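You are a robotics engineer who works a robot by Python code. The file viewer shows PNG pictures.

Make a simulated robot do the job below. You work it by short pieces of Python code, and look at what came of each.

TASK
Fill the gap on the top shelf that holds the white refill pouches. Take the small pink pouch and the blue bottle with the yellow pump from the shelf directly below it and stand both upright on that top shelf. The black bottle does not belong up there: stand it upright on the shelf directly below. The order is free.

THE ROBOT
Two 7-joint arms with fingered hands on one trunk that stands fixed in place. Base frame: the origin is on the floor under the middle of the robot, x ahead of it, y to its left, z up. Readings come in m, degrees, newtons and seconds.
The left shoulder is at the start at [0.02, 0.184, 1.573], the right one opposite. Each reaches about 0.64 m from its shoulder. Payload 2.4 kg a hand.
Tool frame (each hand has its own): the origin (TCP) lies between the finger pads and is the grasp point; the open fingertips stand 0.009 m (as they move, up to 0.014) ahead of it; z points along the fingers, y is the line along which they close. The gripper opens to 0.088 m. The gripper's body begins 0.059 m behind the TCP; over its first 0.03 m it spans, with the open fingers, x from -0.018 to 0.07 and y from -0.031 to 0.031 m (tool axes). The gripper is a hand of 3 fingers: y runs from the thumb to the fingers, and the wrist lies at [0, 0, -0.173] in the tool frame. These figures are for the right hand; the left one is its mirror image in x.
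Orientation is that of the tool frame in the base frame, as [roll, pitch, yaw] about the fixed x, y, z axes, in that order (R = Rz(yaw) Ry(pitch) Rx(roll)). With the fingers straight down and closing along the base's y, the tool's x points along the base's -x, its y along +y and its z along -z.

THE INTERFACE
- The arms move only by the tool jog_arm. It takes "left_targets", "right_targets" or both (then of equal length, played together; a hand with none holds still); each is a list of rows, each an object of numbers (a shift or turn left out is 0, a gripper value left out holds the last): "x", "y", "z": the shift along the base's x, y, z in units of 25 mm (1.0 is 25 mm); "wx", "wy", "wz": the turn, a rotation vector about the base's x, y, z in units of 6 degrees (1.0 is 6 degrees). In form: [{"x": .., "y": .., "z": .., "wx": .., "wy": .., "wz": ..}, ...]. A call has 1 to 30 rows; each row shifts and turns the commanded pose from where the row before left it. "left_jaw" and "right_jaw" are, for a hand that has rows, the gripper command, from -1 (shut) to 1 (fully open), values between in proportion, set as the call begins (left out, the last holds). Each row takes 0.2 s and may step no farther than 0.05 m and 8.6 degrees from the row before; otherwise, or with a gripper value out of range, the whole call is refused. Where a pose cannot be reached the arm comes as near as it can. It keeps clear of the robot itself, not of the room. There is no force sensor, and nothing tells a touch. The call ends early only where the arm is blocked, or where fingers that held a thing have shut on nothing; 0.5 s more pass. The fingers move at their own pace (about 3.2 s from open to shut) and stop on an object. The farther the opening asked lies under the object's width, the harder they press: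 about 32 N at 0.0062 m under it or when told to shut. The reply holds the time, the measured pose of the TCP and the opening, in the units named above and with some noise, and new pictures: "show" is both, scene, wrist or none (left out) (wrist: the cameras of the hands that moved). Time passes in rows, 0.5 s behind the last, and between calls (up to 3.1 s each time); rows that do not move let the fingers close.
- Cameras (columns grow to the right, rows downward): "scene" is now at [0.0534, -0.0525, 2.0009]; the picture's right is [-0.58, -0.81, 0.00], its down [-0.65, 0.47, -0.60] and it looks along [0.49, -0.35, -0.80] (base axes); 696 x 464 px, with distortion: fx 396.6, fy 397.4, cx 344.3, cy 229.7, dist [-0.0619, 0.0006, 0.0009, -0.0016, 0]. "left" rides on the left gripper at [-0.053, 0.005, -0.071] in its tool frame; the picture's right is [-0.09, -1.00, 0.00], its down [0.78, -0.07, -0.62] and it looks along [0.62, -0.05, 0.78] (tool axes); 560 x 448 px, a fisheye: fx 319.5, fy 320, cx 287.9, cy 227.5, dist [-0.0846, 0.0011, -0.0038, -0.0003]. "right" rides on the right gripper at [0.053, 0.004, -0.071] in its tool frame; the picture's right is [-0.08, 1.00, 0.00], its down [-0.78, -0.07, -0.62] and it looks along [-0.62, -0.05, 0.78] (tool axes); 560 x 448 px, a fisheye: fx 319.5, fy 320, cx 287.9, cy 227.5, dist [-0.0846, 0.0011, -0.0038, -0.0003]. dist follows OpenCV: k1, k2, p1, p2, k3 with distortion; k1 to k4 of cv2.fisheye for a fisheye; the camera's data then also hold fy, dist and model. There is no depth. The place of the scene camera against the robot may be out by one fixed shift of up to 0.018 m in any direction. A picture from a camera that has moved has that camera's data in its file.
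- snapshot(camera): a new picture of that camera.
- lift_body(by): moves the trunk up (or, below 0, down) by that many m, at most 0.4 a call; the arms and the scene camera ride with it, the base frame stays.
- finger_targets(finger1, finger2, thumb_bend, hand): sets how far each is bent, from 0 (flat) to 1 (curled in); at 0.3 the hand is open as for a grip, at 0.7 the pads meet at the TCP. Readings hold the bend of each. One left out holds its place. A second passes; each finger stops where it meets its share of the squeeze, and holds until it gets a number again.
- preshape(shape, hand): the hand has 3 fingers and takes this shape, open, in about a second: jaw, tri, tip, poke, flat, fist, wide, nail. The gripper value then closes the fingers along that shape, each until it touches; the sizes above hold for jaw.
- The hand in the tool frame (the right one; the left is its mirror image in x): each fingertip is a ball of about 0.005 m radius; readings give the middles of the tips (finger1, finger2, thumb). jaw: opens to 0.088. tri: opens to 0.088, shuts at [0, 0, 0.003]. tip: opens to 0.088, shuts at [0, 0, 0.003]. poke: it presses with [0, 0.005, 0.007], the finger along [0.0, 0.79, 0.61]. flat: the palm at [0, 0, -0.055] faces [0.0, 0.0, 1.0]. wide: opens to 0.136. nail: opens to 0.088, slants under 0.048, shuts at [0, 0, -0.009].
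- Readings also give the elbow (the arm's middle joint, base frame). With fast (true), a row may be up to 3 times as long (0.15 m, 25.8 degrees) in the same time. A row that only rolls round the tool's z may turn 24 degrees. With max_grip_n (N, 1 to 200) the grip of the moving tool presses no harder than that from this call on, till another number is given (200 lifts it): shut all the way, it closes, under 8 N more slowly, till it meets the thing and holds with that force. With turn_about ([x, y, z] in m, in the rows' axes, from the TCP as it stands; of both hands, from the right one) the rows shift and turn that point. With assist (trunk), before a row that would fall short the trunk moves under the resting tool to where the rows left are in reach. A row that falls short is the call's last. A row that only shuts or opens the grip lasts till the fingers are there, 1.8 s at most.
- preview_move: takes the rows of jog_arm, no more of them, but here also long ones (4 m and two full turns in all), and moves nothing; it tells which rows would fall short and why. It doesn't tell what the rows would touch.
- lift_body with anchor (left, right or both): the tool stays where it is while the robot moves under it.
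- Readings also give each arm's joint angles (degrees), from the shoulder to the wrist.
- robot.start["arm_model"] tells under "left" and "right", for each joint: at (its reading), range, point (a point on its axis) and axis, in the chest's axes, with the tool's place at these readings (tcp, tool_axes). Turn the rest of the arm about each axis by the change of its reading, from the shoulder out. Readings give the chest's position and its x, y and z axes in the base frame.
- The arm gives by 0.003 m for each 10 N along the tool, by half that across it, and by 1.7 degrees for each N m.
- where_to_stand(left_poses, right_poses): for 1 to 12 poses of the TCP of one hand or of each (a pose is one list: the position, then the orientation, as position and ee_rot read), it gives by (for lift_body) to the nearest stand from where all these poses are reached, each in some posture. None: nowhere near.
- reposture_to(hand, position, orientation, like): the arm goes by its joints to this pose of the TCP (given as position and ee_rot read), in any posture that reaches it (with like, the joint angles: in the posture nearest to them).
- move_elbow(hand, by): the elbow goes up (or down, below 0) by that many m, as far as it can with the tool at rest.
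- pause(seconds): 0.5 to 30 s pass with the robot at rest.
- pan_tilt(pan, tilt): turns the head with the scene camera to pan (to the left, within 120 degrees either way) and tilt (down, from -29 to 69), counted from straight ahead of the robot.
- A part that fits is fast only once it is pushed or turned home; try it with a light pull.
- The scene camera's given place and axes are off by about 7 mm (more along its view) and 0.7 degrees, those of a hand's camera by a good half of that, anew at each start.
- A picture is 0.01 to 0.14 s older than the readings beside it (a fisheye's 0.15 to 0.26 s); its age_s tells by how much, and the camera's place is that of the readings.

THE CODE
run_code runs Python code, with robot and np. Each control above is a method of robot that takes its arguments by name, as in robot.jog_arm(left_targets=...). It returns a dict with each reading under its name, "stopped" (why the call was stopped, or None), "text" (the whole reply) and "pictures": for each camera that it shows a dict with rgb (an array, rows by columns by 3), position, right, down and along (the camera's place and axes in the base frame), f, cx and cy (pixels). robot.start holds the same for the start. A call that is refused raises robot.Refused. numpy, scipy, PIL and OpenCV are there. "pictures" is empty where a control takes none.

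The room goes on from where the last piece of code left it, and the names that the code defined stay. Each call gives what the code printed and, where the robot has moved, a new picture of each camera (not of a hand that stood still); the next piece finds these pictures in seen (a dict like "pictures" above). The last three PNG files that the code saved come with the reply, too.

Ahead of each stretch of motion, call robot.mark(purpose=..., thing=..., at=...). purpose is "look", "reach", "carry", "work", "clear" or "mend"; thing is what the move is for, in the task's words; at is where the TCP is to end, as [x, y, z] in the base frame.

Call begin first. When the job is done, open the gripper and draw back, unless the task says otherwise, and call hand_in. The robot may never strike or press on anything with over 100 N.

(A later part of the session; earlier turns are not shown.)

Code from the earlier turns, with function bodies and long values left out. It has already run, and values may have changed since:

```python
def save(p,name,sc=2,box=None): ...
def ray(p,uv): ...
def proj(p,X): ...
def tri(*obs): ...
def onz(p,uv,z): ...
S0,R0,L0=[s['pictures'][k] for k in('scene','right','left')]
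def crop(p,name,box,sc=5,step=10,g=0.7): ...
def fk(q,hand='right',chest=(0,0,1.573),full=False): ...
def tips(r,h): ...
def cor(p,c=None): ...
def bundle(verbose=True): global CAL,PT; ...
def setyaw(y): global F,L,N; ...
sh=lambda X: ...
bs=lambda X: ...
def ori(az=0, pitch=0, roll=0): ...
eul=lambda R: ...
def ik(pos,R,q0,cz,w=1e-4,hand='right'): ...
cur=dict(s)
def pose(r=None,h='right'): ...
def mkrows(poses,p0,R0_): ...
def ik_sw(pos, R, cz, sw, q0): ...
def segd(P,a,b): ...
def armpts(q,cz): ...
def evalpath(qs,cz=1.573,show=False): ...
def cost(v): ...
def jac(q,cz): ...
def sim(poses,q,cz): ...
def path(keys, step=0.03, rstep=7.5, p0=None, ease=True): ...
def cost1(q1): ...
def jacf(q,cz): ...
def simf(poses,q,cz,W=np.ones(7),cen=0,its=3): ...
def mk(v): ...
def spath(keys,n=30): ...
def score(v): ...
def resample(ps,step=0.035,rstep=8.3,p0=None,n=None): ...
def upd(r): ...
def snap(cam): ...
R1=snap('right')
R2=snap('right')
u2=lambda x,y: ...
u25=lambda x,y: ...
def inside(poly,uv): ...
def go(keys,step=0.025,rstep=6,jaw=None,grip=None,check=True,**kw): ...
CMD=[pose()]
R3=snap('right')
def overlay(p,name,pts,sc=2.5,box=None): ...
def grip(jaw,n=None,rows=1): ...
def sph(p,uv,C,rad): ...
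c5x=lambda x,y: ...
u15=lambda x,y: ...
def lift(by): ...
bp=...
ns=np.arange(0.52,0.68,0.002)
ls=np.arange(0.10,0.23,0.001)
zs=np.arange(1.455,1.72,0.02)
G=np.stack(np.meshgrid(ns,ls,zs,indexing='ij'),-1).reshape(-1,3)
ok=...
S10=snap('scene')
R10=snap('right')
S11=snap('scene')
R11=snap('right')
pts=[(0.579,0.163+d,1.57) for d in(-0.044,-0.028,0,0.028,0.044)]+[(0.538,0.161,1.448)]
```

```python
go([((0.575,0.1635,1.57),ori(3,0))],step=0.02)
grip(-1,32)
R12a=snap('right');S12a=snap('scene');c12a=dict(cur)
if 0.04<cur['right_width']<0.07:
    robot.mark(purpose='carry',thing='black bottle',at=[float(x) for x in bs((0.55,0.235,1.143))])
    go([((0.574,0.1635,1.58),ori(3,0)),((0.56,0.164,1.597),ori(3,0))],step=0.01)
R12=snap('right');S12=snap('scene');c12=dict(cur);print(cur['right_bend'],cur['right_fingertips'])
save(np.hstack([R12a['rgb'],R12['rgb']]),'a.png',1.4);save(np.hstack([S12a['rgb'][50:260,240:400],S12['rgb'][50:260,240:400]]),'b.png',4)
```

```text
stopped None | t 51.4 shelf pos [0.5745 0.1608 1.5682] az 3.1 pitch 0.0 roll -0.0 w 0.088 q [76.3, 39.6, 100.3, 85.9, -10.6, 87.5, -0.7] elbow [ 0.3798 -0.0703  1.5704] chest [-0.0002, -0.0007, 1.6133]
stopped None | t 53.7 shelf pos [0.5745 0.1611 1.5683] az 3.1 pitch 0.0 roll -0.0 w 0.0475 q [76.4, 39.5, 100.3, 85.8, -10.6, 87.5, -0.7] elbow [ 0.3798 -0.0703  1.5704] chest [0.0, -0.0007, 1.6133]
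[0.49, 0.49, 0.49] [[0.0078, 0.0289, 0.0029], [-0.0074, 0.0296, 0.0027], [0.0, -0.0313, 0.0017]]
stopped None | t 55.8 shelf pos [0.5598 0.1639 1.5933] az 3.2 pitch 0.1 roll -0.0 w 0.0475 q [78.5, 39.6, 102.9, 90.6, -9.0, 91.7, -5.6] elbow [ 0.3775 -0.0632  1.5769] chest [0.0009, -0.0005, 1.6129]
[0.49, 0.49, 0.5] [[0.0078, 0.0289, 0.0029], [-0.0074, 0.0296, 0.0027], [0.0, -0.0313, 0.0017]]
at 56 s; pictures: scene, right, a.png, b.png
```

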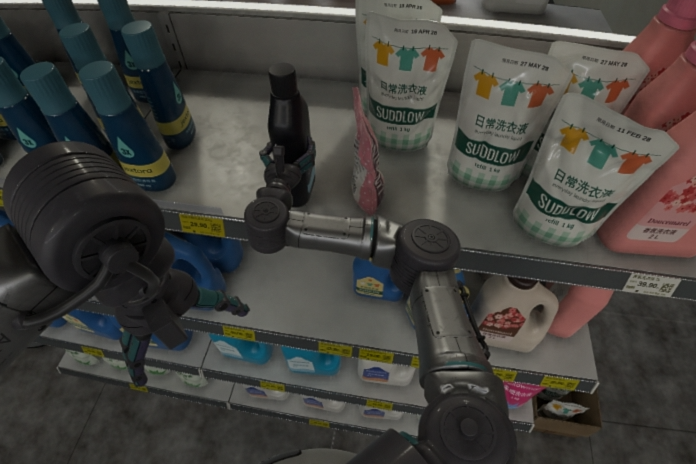

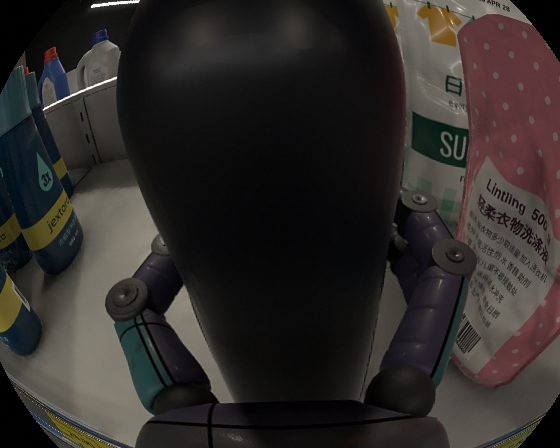

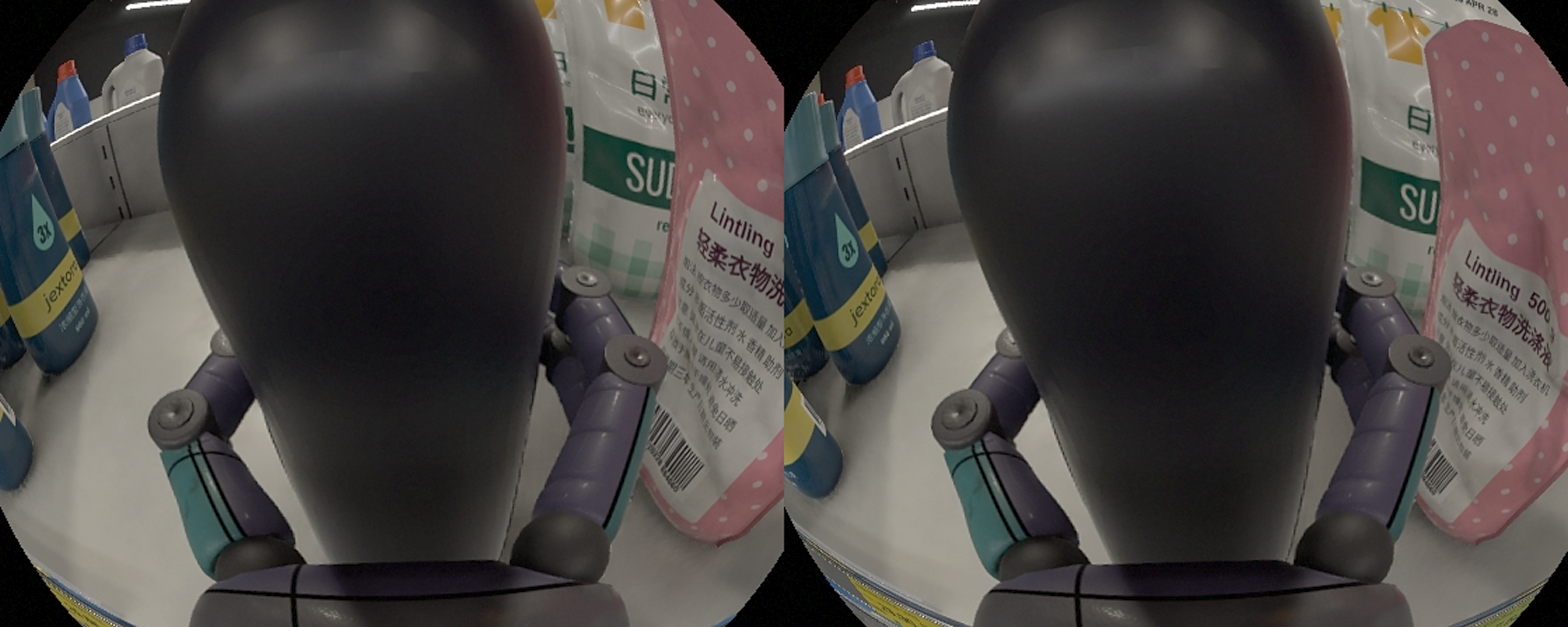

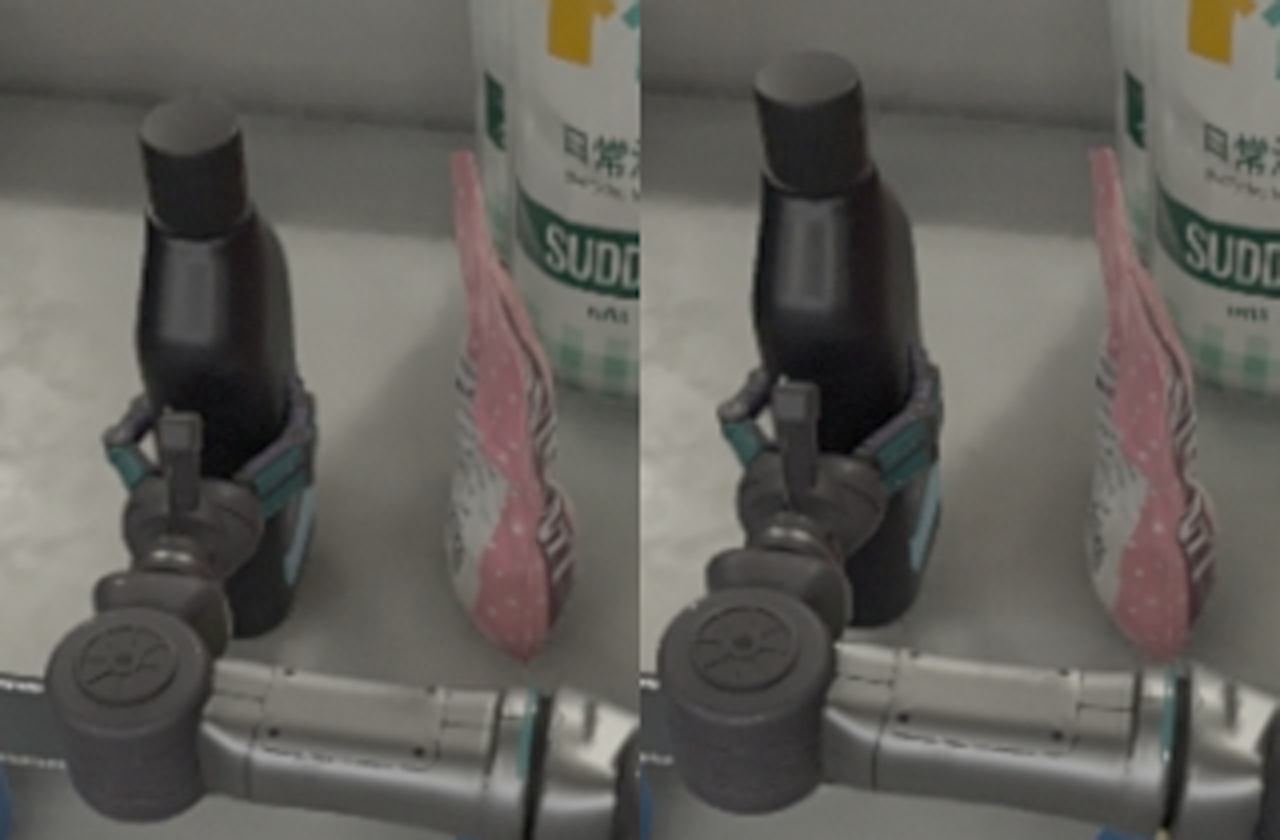

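```python
x=tri((cor(R10),(316,331)),(cor(R11),(489.5,322)),(cor(S11),(371,215)));print('pouch corner top',sh(x[0]),x[1])
x=tri((cor(R2),u25(912,574)),(cor(R3),u25(752,834)),(cor(R1),(338,356)),(cor(S0),(294,312.5)));print('pouch corner low',sh(x[0]),x[1])
def simseq(segs,q,cz,p0,verbose=True):
    for sg in segs:
        if isinstance(sg,float): cz+=sg;p0=(p0[0]+[0,0,sg],p0[1]);continue
        ps=path([(bs(k[0]),k[1]) for k in sg],0.02,4,p0=p0);Q,er=simf(ps,q,cz,its=4);q=Q[-1];p0=ps[-1]
        pts=fk(q,'right',(0,0,cz),True)[2]
        print('  ',sh(p0[0]).round(3),'cz %.2f'%cz,q.round(0),'maxj4/6',Q[:,3].max().round(),Q[:,5].max().round(),'err %.3f'%er.max(),'left %.3f'%evalpath(Q,cz)[0][1],'E',sh(pts[3]).round(2),'W',sh(pts[5]).round(2))
    return q
for pt in(10,20,30):
  for dn in(-0.36,):
    print(pt,dn);z0=1.555+dn
    simseq([[((0.47,0.18,1.595),ori(8,0)),((0.385,0.21,1.555),ori(25,0))],dn,
     [((0.47,0.225,1.175),ori(12,0)),((0.55,0.23,1.143),ori(6,0))],
     [((0.47,0.22,1.15),ori(6,0)),((0.46,0.12,1.19),ori(8,pt/2)),((0.54,0.01,1.225),ori(8,pt)),((0.613,0.0105,1.21),ori(8,pt))],
     [((0.60,0.03,1.23),ori(8,pt)),((0.5,0.09,1.235),ori(18,pt)),((0.385,0.14,1.24),ori(35,pt))],-dn,
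     [((0.42,0.14,1.665),ori(30,pt)),((0.59,0.18,1.66),ori(8,pt)),((0.59,0.18,1.638),ori(8,pt))],[((0.5,0.17,1.65),ori(8,pt))]],cur['right_joint angles'],1.613,CMD[0])
```

```text
pouch corner top [0.544  0.0206 1.4508] [0.0007, 0.0006, 0.0004]
pouch corner low [0.491  0.2021 1.022 ] [0.0005, 0.0007, 0.0004, 0.0003]
10 -0.36
   [0.385 0.21  1.555] cz 1.61 [ 72.  31.  95. 121. -17. 109.  -4.] maxj4/6 121.0 110.0 err 0.000 left 0.065 E [ 0.36 -0.04  1.55] W [0.23 0.14 1.55]
   [0.55  0.23  1.143] cz 1.25 [ 71.  22.  96.  65. -17.  82.   8.] maxj4/6 119.0 108.0 err 0.000 left 0.081 E [ 0.35 -0.    1.18] W [0.38 0.21 1.14]
   [0.613 0.011 1.21 ] cz 1.25 [ 70.  76. 110. 107.   7.  68.  -6.] maxj4/6 135.0 112.0 err 0.000 left 0.099 E [ 0.36 -0.22  1.23] W [ 0.44 -0.01  1.24]
   [0.385 0.14  1.24 ] cz 1.25 [ 73.  52. 114. 144.   9. 102. -13.] maxj4/6 144.0 102.0 err 0.006 left 0.049 E [ 0.38 -0.12  1.22] W [0.25 0.05 1.27]
   [0.59  0.18  1.638] cz 1.61 [ 84.  35. 115.  78.   4.  81. -21.] maxj4/6 144.0 105.0 err 0.003 left 0.026 E [ 0.38 -0.05  1.6 ] W [0.42 0.16 1.67]
   [0.5  0.17 1.65] cz 1.61 [ 83.  37. 115. 103.   4. 105. -20.] maxj4/6 103.0 105.0 err 0.000 left 0.056 E [ 0.38 -0.06  1.6 ] W [0.33 0.15 1.68]
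20 -0.36
   [0.385 0.21  1.555] cz 1.61 [ 72.  31.  95. 121. -17. 109.  -4.] maxj4/6 121.0 110.0 err 0.000 left 0.065 E [ 0.36 -0.04  1.55] W [0.23 0.14 1.55]
   [0.55  0.23  1.143] cz 1.25 [ 71.  22.  96.  65. -17.  82.   8.] maxj4/6 119.0 108.0 err 0.000 left 0.081 E [ 0.35 -0.    1.18] W [0.38 0.21 1.14]
   [0.613 0.011 1.21 ] cz 1.25 [ 70.  75. 117. 104.  22.  70. -18.] maxj4/6 134.0 113.0 err 0.000 left 0.088 E [ 0.36 -0.21  1.24] W [ 0.45 -0.01  1.27]
   [0.385 0.14  1.24 ] cz 1.25 [ 78.  51. 117. 142.  27. 105. -13.] maxj4/6 142.0 105.0 err 0.000 left 0.035 E [ 0.38 -0.12  1.23] W [0.25 0.05 1.3 ]
   [0.59  0.18  1.638] cz 1.61 [ 89.  34. 114.  72.  16.  83. -26.] maxj4/6 141.0 108.0 err 0.000 left 0.020 E [ 0.37 -0.04  1.62] W [0.43 0.16 1.7 ]
   [0.5  0.17 1.65] cz 1.61 [ 89.  36. 114.  98.  18. 107. -20.] maxj4/6 98.0 107.0 err 0.000 left 0.057 E [ 0.38 -0.05  1.62] W [0.34 0.15 1.71]
30 -0.36
   [0.385 0.21  1.555] cz 1.61 [ 72.  31.  95. 121. -17. 109.  -4.] maxj4/6 121.0 110.0 err 0.000 left 0.065 E [ 0.36 -0.04  1.55] W [0.23 0.14 1.55]
   [0.55  0.23  1.143] cz 1.25 [ 71.  22.  96.  65. -17.  82.   8.] maxj4/6 119.0 108.0 err 0.000 left 0.081 E [ 0.35 -0.    1.18] W [0.38 0.21 1.14]
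   [0.613 0.011 1.21 ] cz 1.25 [ 71.  71. 124.  99.  34.  76. -29.] maxj4/6 132.0 113.0 err 0.000 left 0.079 E [ 0.37 -0.2   1.23] W [ 0.46 -0.01  1.3 ]
   [0.385 0.14  1.24 ] cz 1.25 [ 79.  49. 124. 137.  40. 109. -16.] maxj4/6 137.0 109.0 err 0.000 left 0.024 E [ 0.38 -0.11  1.24] W [0.26 0.05 1.33]
   [0.59  0.18  1.638] cz 1.61 [ 92.  30. 117.  63.  25.  86. -33.] maxj4/6 135.0 112.0 err 0.000 left 0.019 E [ 0.37 -0.03  1.63] W [0.44 0.16 1.72]
   [0.5  0.17 1.65] cz 1.61 [ 91.  34. 118.  92.  27. 109. -23.] maxj4/6 92.0 109.0 err 0.000 left 0.068 E [ 0.37 -0.04  1.63] W [0.35 0.15 1.74]
at 56 s; pictures: none, as the robot has not moved
```

```python
go([((0.47,0.18,1.597),ori(8,0)),((0.38,0.21,1.585),ori(25,0))],step=0.02,rstep=4)
lift(-0.37)
go([((0.47,0.225,1.185),ori(12,0)),((0.55,0.225,1.16),ori(5,0))],step=0.02,rstep=4)
R13=snap('right');S13=snap('scene');c13=dict(cur);print(cur['right_bend'],cur['right_fingertips'])
p_,R_=pose(c12a);p2,R2_=pose()
bm=[(0.577,0.163,1.70),(0.5375,0.1616,1.448),(0.5616,0.1387,1.448),(0.5442,0.1328,1.4842)]
bm=sh((bs(bm)-p_)@R_@R2_.T+p2);print(bm)
save(np.hstack([R12a['rgb'],R13['rgb']]),'a.png',1.4);overlay(S13,'b.png',bm,5,(190,60,350,280))
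```

```text
stopped None | t 58.6 shelf pos [0.377  0.2082 1.5831] az 25.0 pitch 0.2 roll -0.3 w 0.0475 q [76.3, 30.2, 97.1, 124.0, -12.5, 112.6, -7.4] elbow [ 0.3632 -0.0329  1.564 ] chest [0.0007, -0.0001, 1.613]
stopped None | t 63.6 shelf pos [0.3779 0.2073 1.214 ] az 25.0 pitch 0.1 roll -0.2 w 0.0475 q [75.1, 30.2, 98.2, 124.0, -13.4, 112.3, -8.4] elbow [ 0.3655 -0.0315  1.1902] chest [0.0011, -0.0001, 1.2417]
stopped None | t 66.3 shelf pos [0.5484 0.225  1.1569] az 5.7 pitch 0.0 roll -0.1 w 0.0475 q [74.1, 24.5, 96.6, 70.3, -13.9, 85.4, 4.9] elbow [ 0.355  -0.0143  1.1811] chest [0.0014, -0.0001, 1.2416]
[0.49, 0.49, 0.5] [[0.0078, 0.0289, 0.0029], [-0.0074, 0.0296, 0.0027], [0.0, -0.0313, 0.0017]]
[[0.5509 0.2273 1.2886]
 [0.5114 0.2237 1.0366]
 [0.5365 0.2019 1.0366]
 [0.5194 0.1952 1.0729]]
at 66 s; pictures: scene, right, left, a.png, b.png
```

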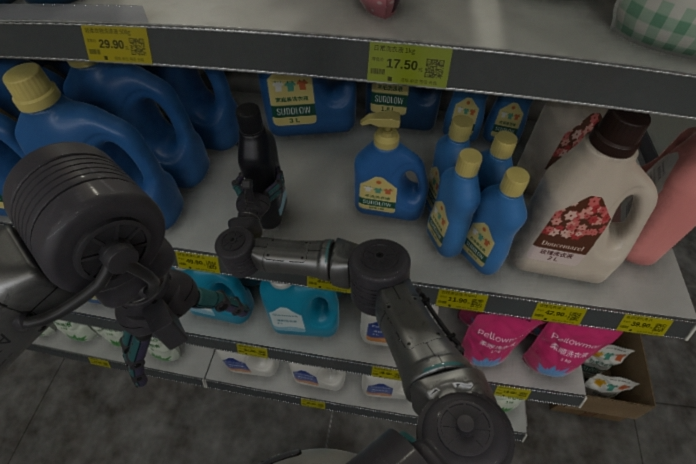

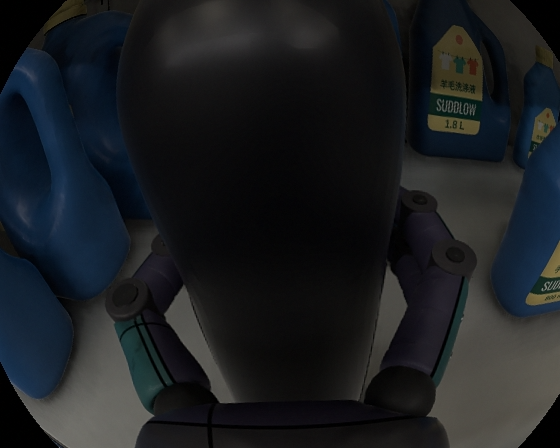

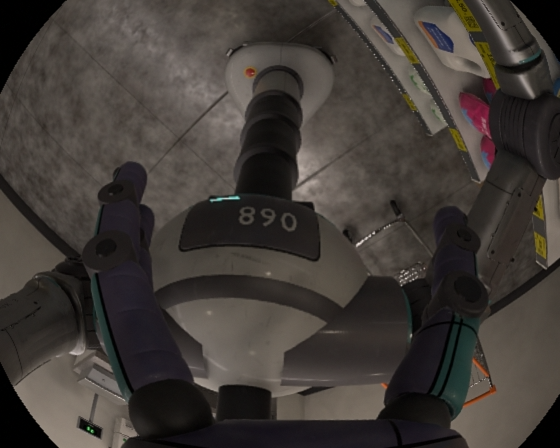

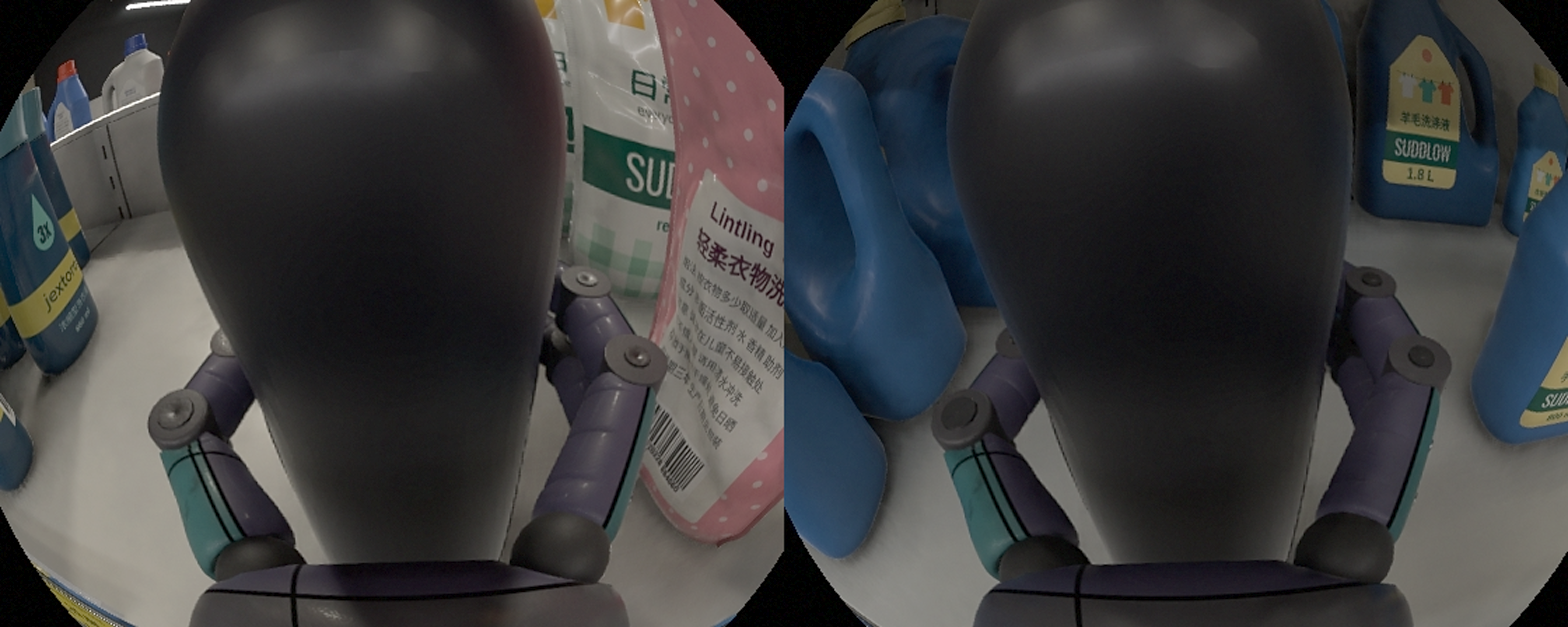

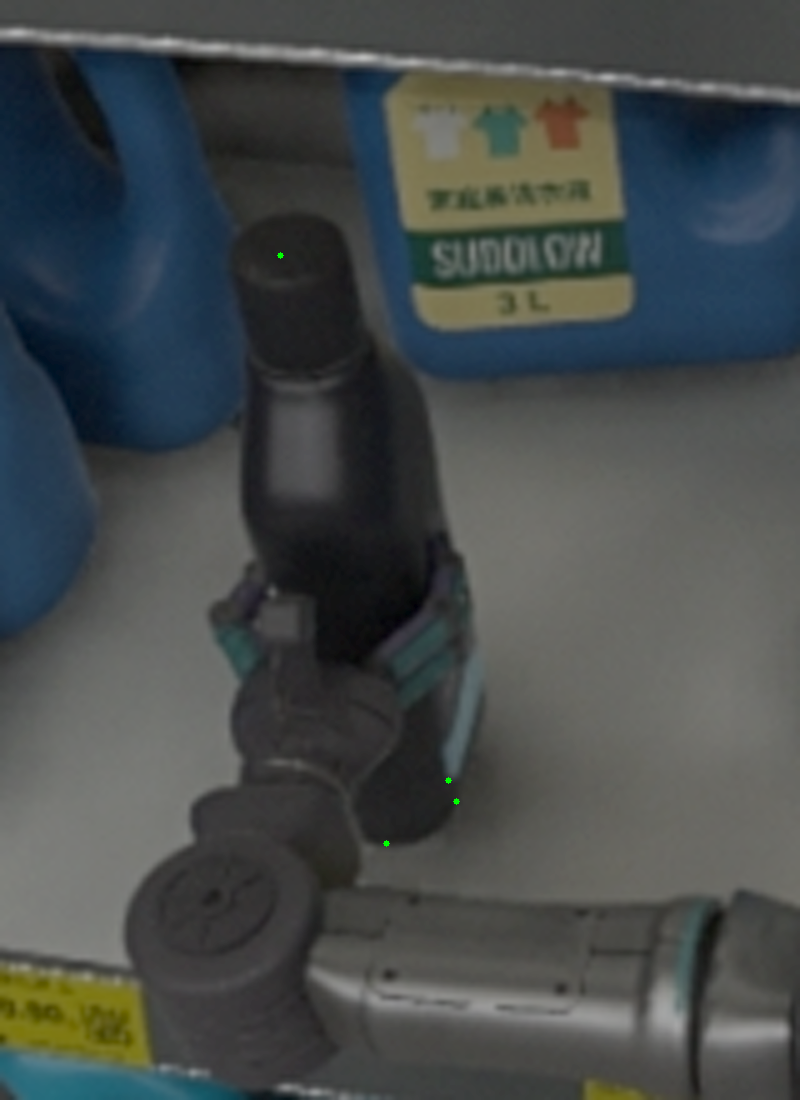

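```python
go([((0.55,0.225,1.1395),ori(5,0))],step=0.006)
R14=snap('right');S14=snap('scene');c14=dict(cur);print(cur['right_bend'],cur['right_fingertips'])
def avgpos(n=8):
    P=[];
    for i in range(n):
        r=robot.snapshot(camera='right')
        P.append(r['right_position'] if 'right_position' in r else r['pictures']['right']['position'])
    return sh(np.mean(P,0)),np.std(P,0)
print(avgpos())
save(np.hstack([R13['rgb'],R14['rgb']]),'a.png',1.4);save(np.hstack([S13['rgb'][80:280,200:340],S14['rgb'][80:280,200:340]]),'b.png',5)
```

```text
stopped None | t 67.7 shelf pos [0.5464 0.2219 1.1393] az 5.1 pitch 0.1 roll -0.0 w 0.0475 q [72.2, 23.9, 95.4, 68.7, -15.1, 85.4, 7.6] elbow [ 0.3494 -0.0121  1.1766] chest [0.0008, 0.0004, 1.2417]
[0.49, 0.49, 0.5] [[0.0078, 0.0289, 0.0029], [-0.0074, 0.0296, 0.0027], [0.0, -0.0313, 0.0017]]
(array([0.4764, 0.2119, 1.1933]), array([0., 0., 0.]))
at 68 s; pictures: scene, right, a.png, b.png
```

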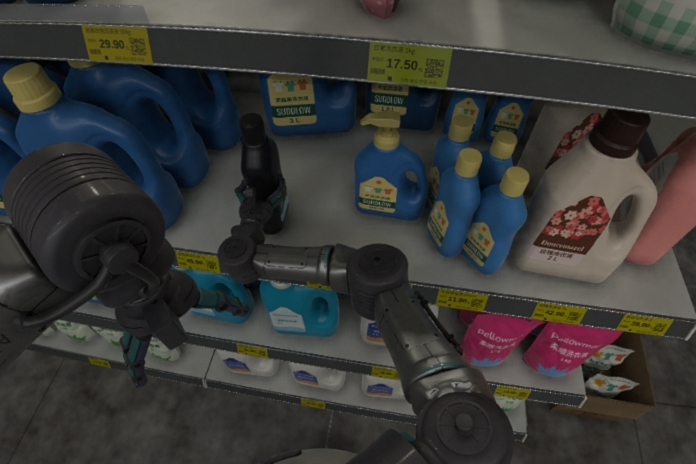

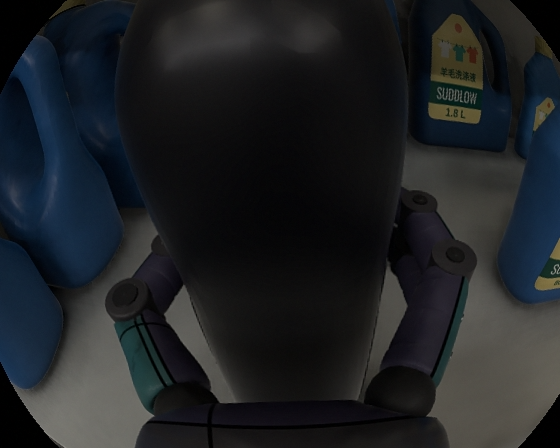

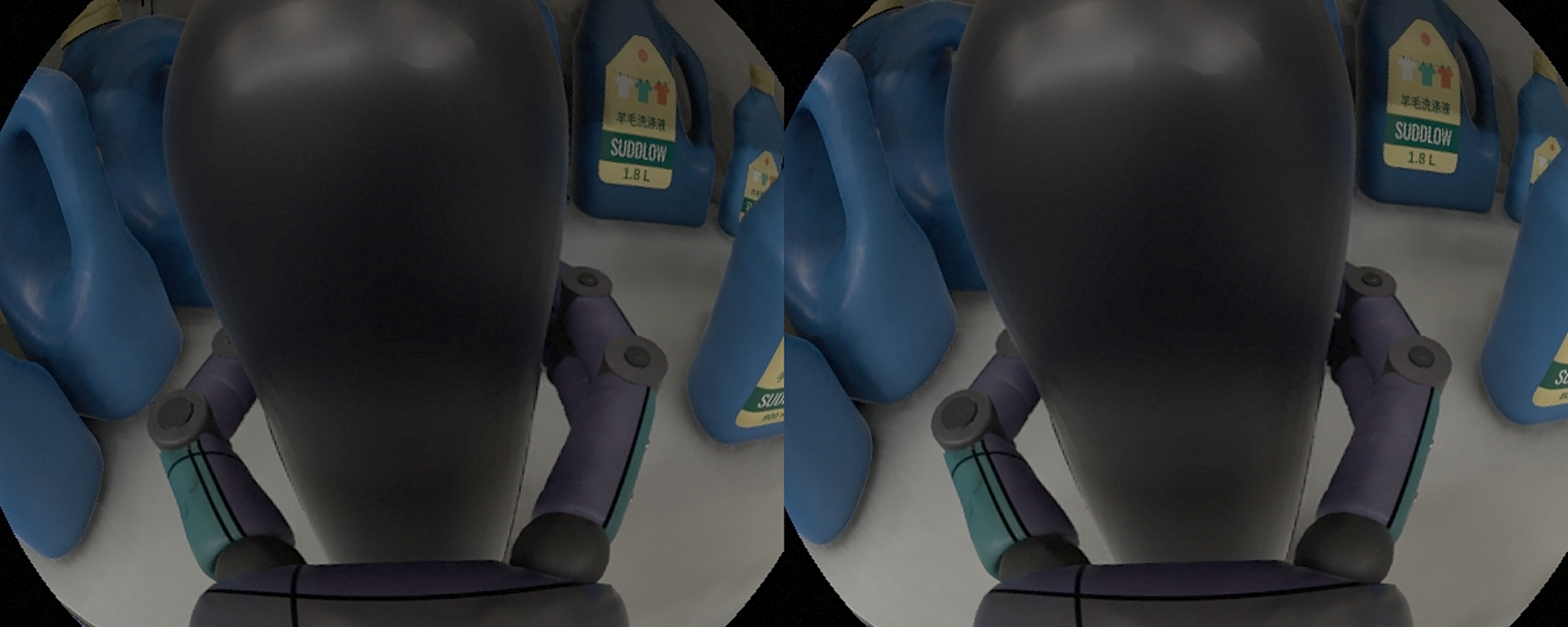

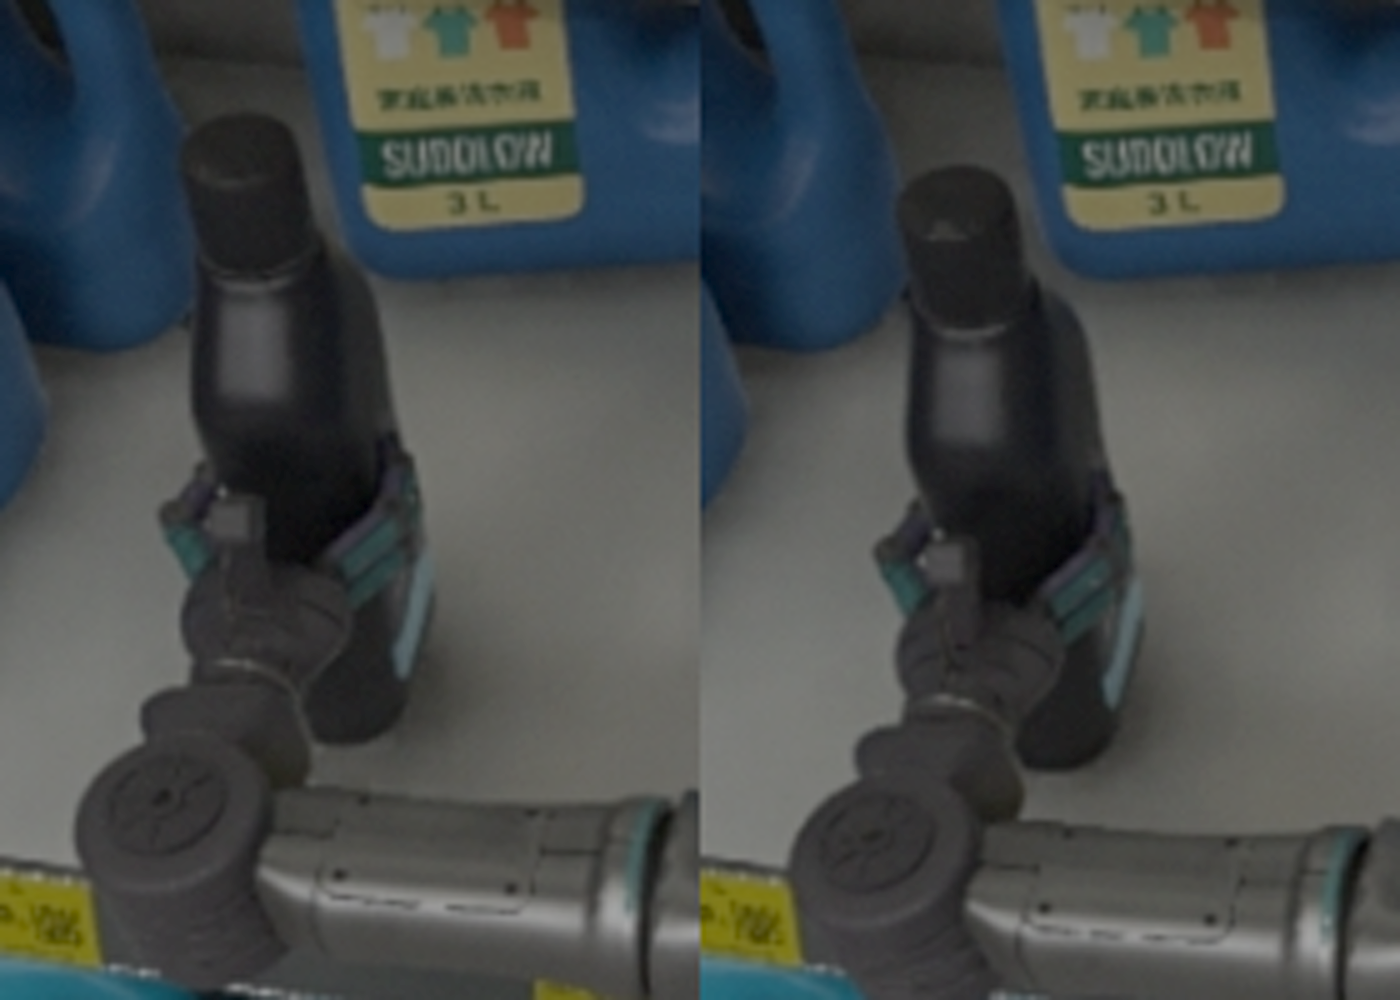

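```python
robot.mark(purpose='clear',thing='black bottle',at=[float(x) for x in bs((0.472,0.217,1.15))])
grip(1)
go([((0.472,0.217,1.15),ori(5,0))],step=0.018)
R15=snap('right');S15=snap('scene');c15=dict(cur)
crop(R15,'a.png',(440,0,560,130),9);crop(S15,'b.png',(340,95,450,230),9);crop(R3,'c.png',(470,0,560,90),10)
```

```text
stopped None | t 70.0 shelf pos [0.548  0.2233 1.1378] az 5.1 pitch 0.1 roll -0.1 w 0.0861 q [72.1, 23.7, 95.3, 68.2, -15.1, 85.2, 7.7] elbow [ 0.3515 -0.0116  1.1746] chest [0.0007, 0.0001, 1.2417]
[0.3, 0.3, 0.31] [[0.0084, 0.0486, 0.0027], [-0.0088, 0.0485, 0.0031], [0.0012, -0.0502, 0.0025]]
stopped None | t 71.7 shelf pos [0.4722 0.2157 1.1471] az 5.1 pitch 0.1 roll -0.1 w 0.0861 q [69.7, 24.3, 96.3, 89.3, -17.7, 104.6, 2.5] elbow [ 0.3507 -0.0153  1.164 ] chest [0.0007, 0.0001, 1.242]
at 72 s; pictures: scene, right, a.png, b.png, c.png
```

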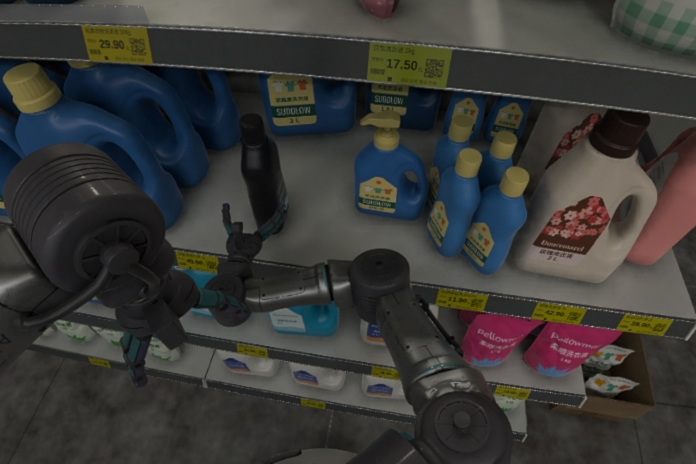

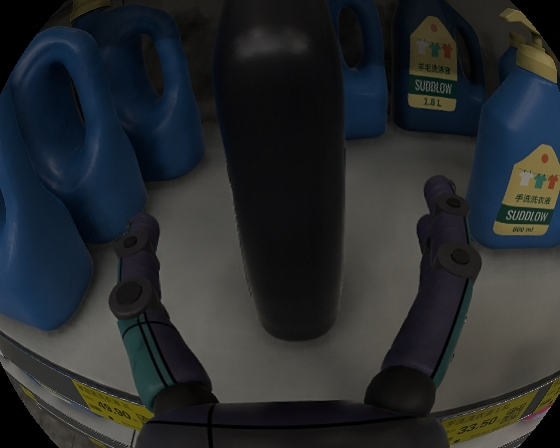

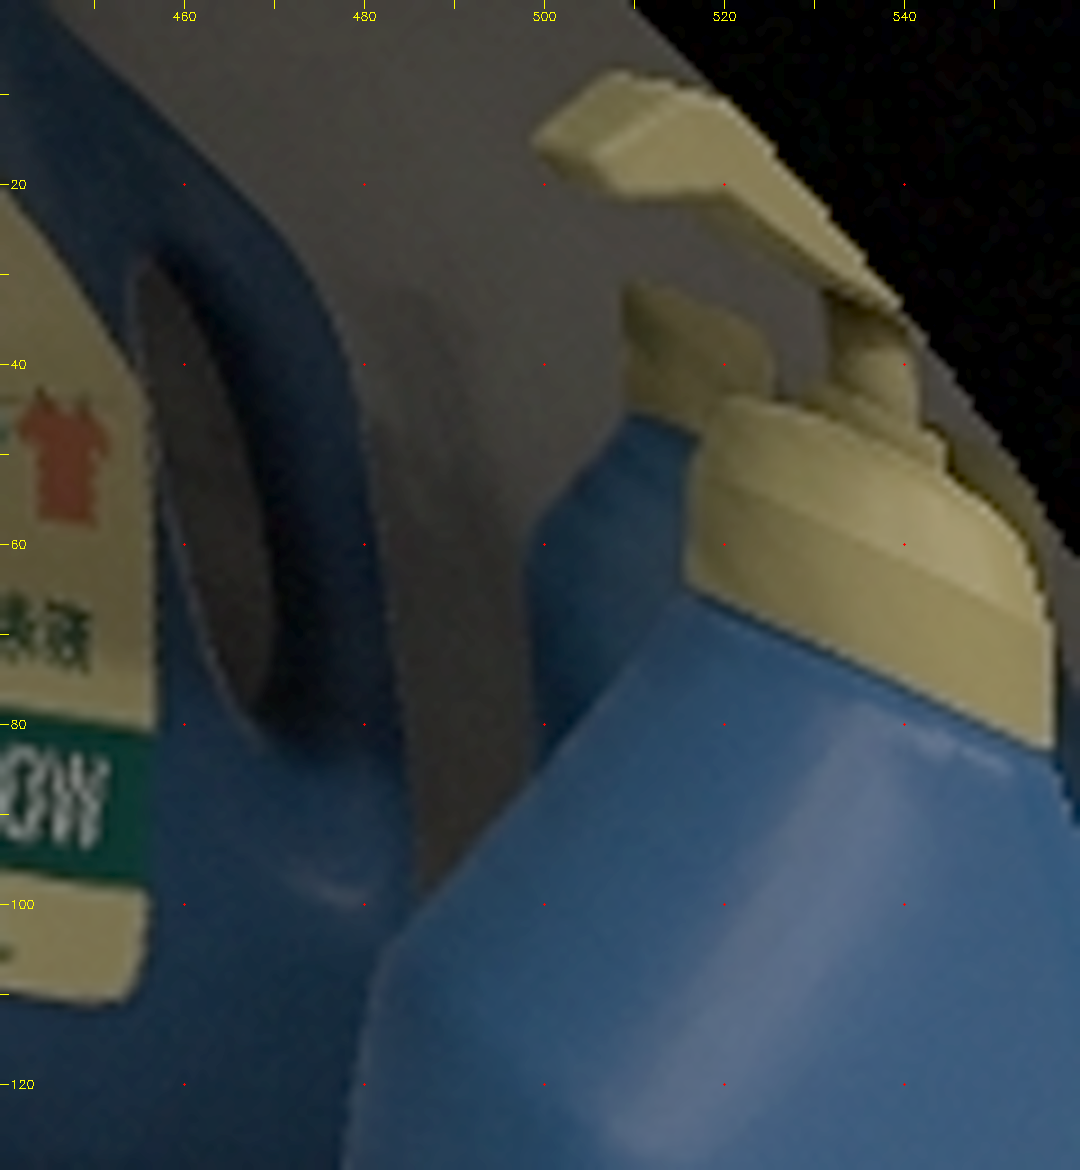

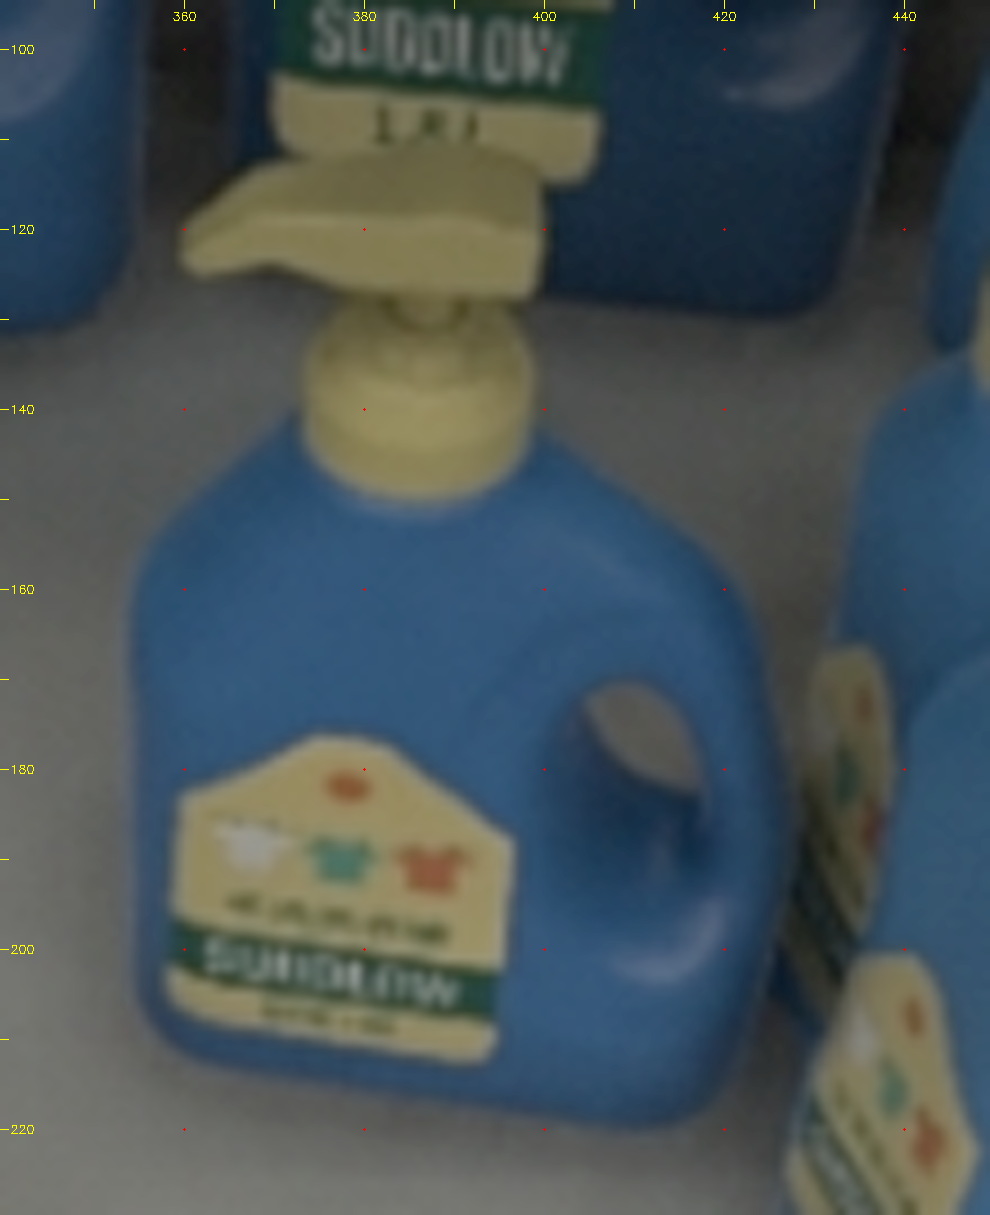

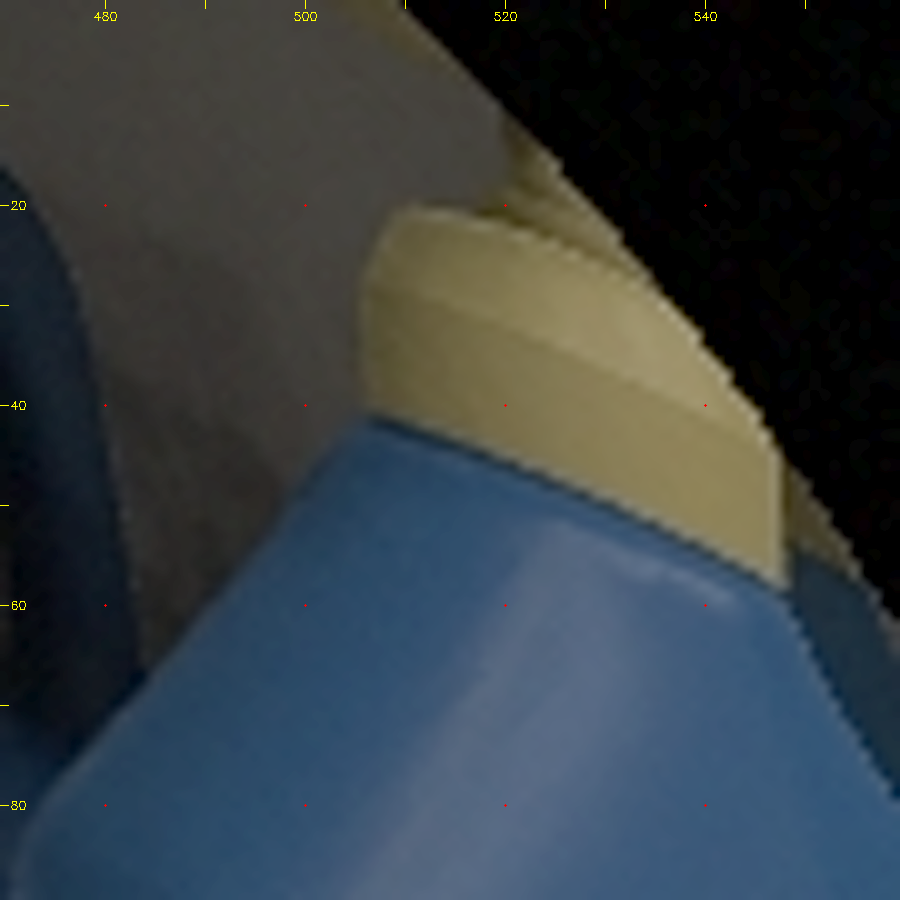

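```python
x=tri((cor(R15),(535.5,73)),(cor(R3),(527,48.5)),(cor(S15),(385.7,141.3)),(cor(R1),(494,292.5)));C=x[0];print(sh(C),x[1])
def prof(p,uvs,C):
    for uv in uvs:
        o,d=ray(cor(p),uv);t=(C-o)[:2]@d[:2]/(d[:2]@d[:2]);X=o+t*d
        print(uv,'r %.4f z %.4f'%(np.cross(np.r_[d[:2],0]/np.linalg.norm(d[:2]),X-C)[2],X[2]))
prof(R15,[(515.3,64),(556.5,82.5),(516,52),(556.5,70),(519,43.5),(553.5,60),(528,43.5),(544.5,49),(531,33),(541,38),(507,21),(482,106)],C)
print(sh([onz(cor(S15),uv,1.022) for uv in[(356,208),(362,212.5),(410,220),(420,213),(428,226)]]))
```

```text
[0.6228 0.0103 1.1943] [0.0019, 0.0025, 0.001, 0.0049]
(515.3, 64) r 0.0238 z 1.1950
(556.5, 82.5) r -0.0222 z 1.1959
(516, 52) r 0.0233 z 1.2075
(556.5, 70) r -0.0218 z 1.2085
(519, 43.5) r 0.0200 z 1.2176
(553.5, 60) r -0.0183 z 1.2172
(528, 43.5) r 0.0102 z 1.2217
(544.5, 49) r -0.0082 z 1.2240
(531, 33) r 0.0062 z 1.2345
(541, 38) r -0.0049 z 1.2341
(507, 21) r 0.0317 z 1.2369
(482, 106) r 0.0545 z 1.1425
[[ 0.6039  0.0582  1.022 ]
 [ 0.594   0.0439  1.022 ]
 [ 0.5909 -0.0568  1.022 ]
 [ 0.613  -0.0761  1.022 ]
 [ 0.5816 -0.0944  1.022 ]]
at 72 s; pictures: none, as the robot has not moved
```

```python
robot.mark(purpose='reach',thing='blue bottle with the yellow pump',at=[float(x) for x in bs((0.6175,0.0105,1.2055))])
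go([((0.467,0.125,1.19),ori(9,13)),((0.50,0.03,1.218),ori(9,25)),((0.565,0.003,1.218),ori(8,30))],step=0.022,rstep=4,jaw=0.8)
R16=snap('right');S16=snap('scene');c16=dict(cur);print(cur['right_fingertips'])
ring=lambda c,r,z:[(c[0]+r*np.cos(a),c[1]+r*np.sin(a),z) for a in np.linspace(0,2*np.pi,16,endpoint=False)]
overlay(R16,'a.png',ring((0.62,0.011),0.023,1.195)+ring((0.62,0.011),0.023,1.208),5,(170,0,410,180));crop(R16,'b.png',(170,0,410,180),5)
```

```text
stopped None | t 75.4 shelf pos [0.5632 0.001  1.2157] az 8.2 pitch 30.0 roll -0.1 w 0.078 q [74.9, 77.9, 121.8, 114.8, 37.7, 85.0, -22.8] elbow [ 0.36   -0.2267  1.2376] chest [0.0006, -0.0, 1.2415]
[[0.0078, 0.0446, 0.0031], [-0.0076, 0.0455, 0.0029], [0.0003, -0.0452, 0.0034]]
at 75 s; pictures: scene, right, a.png, b.png
```

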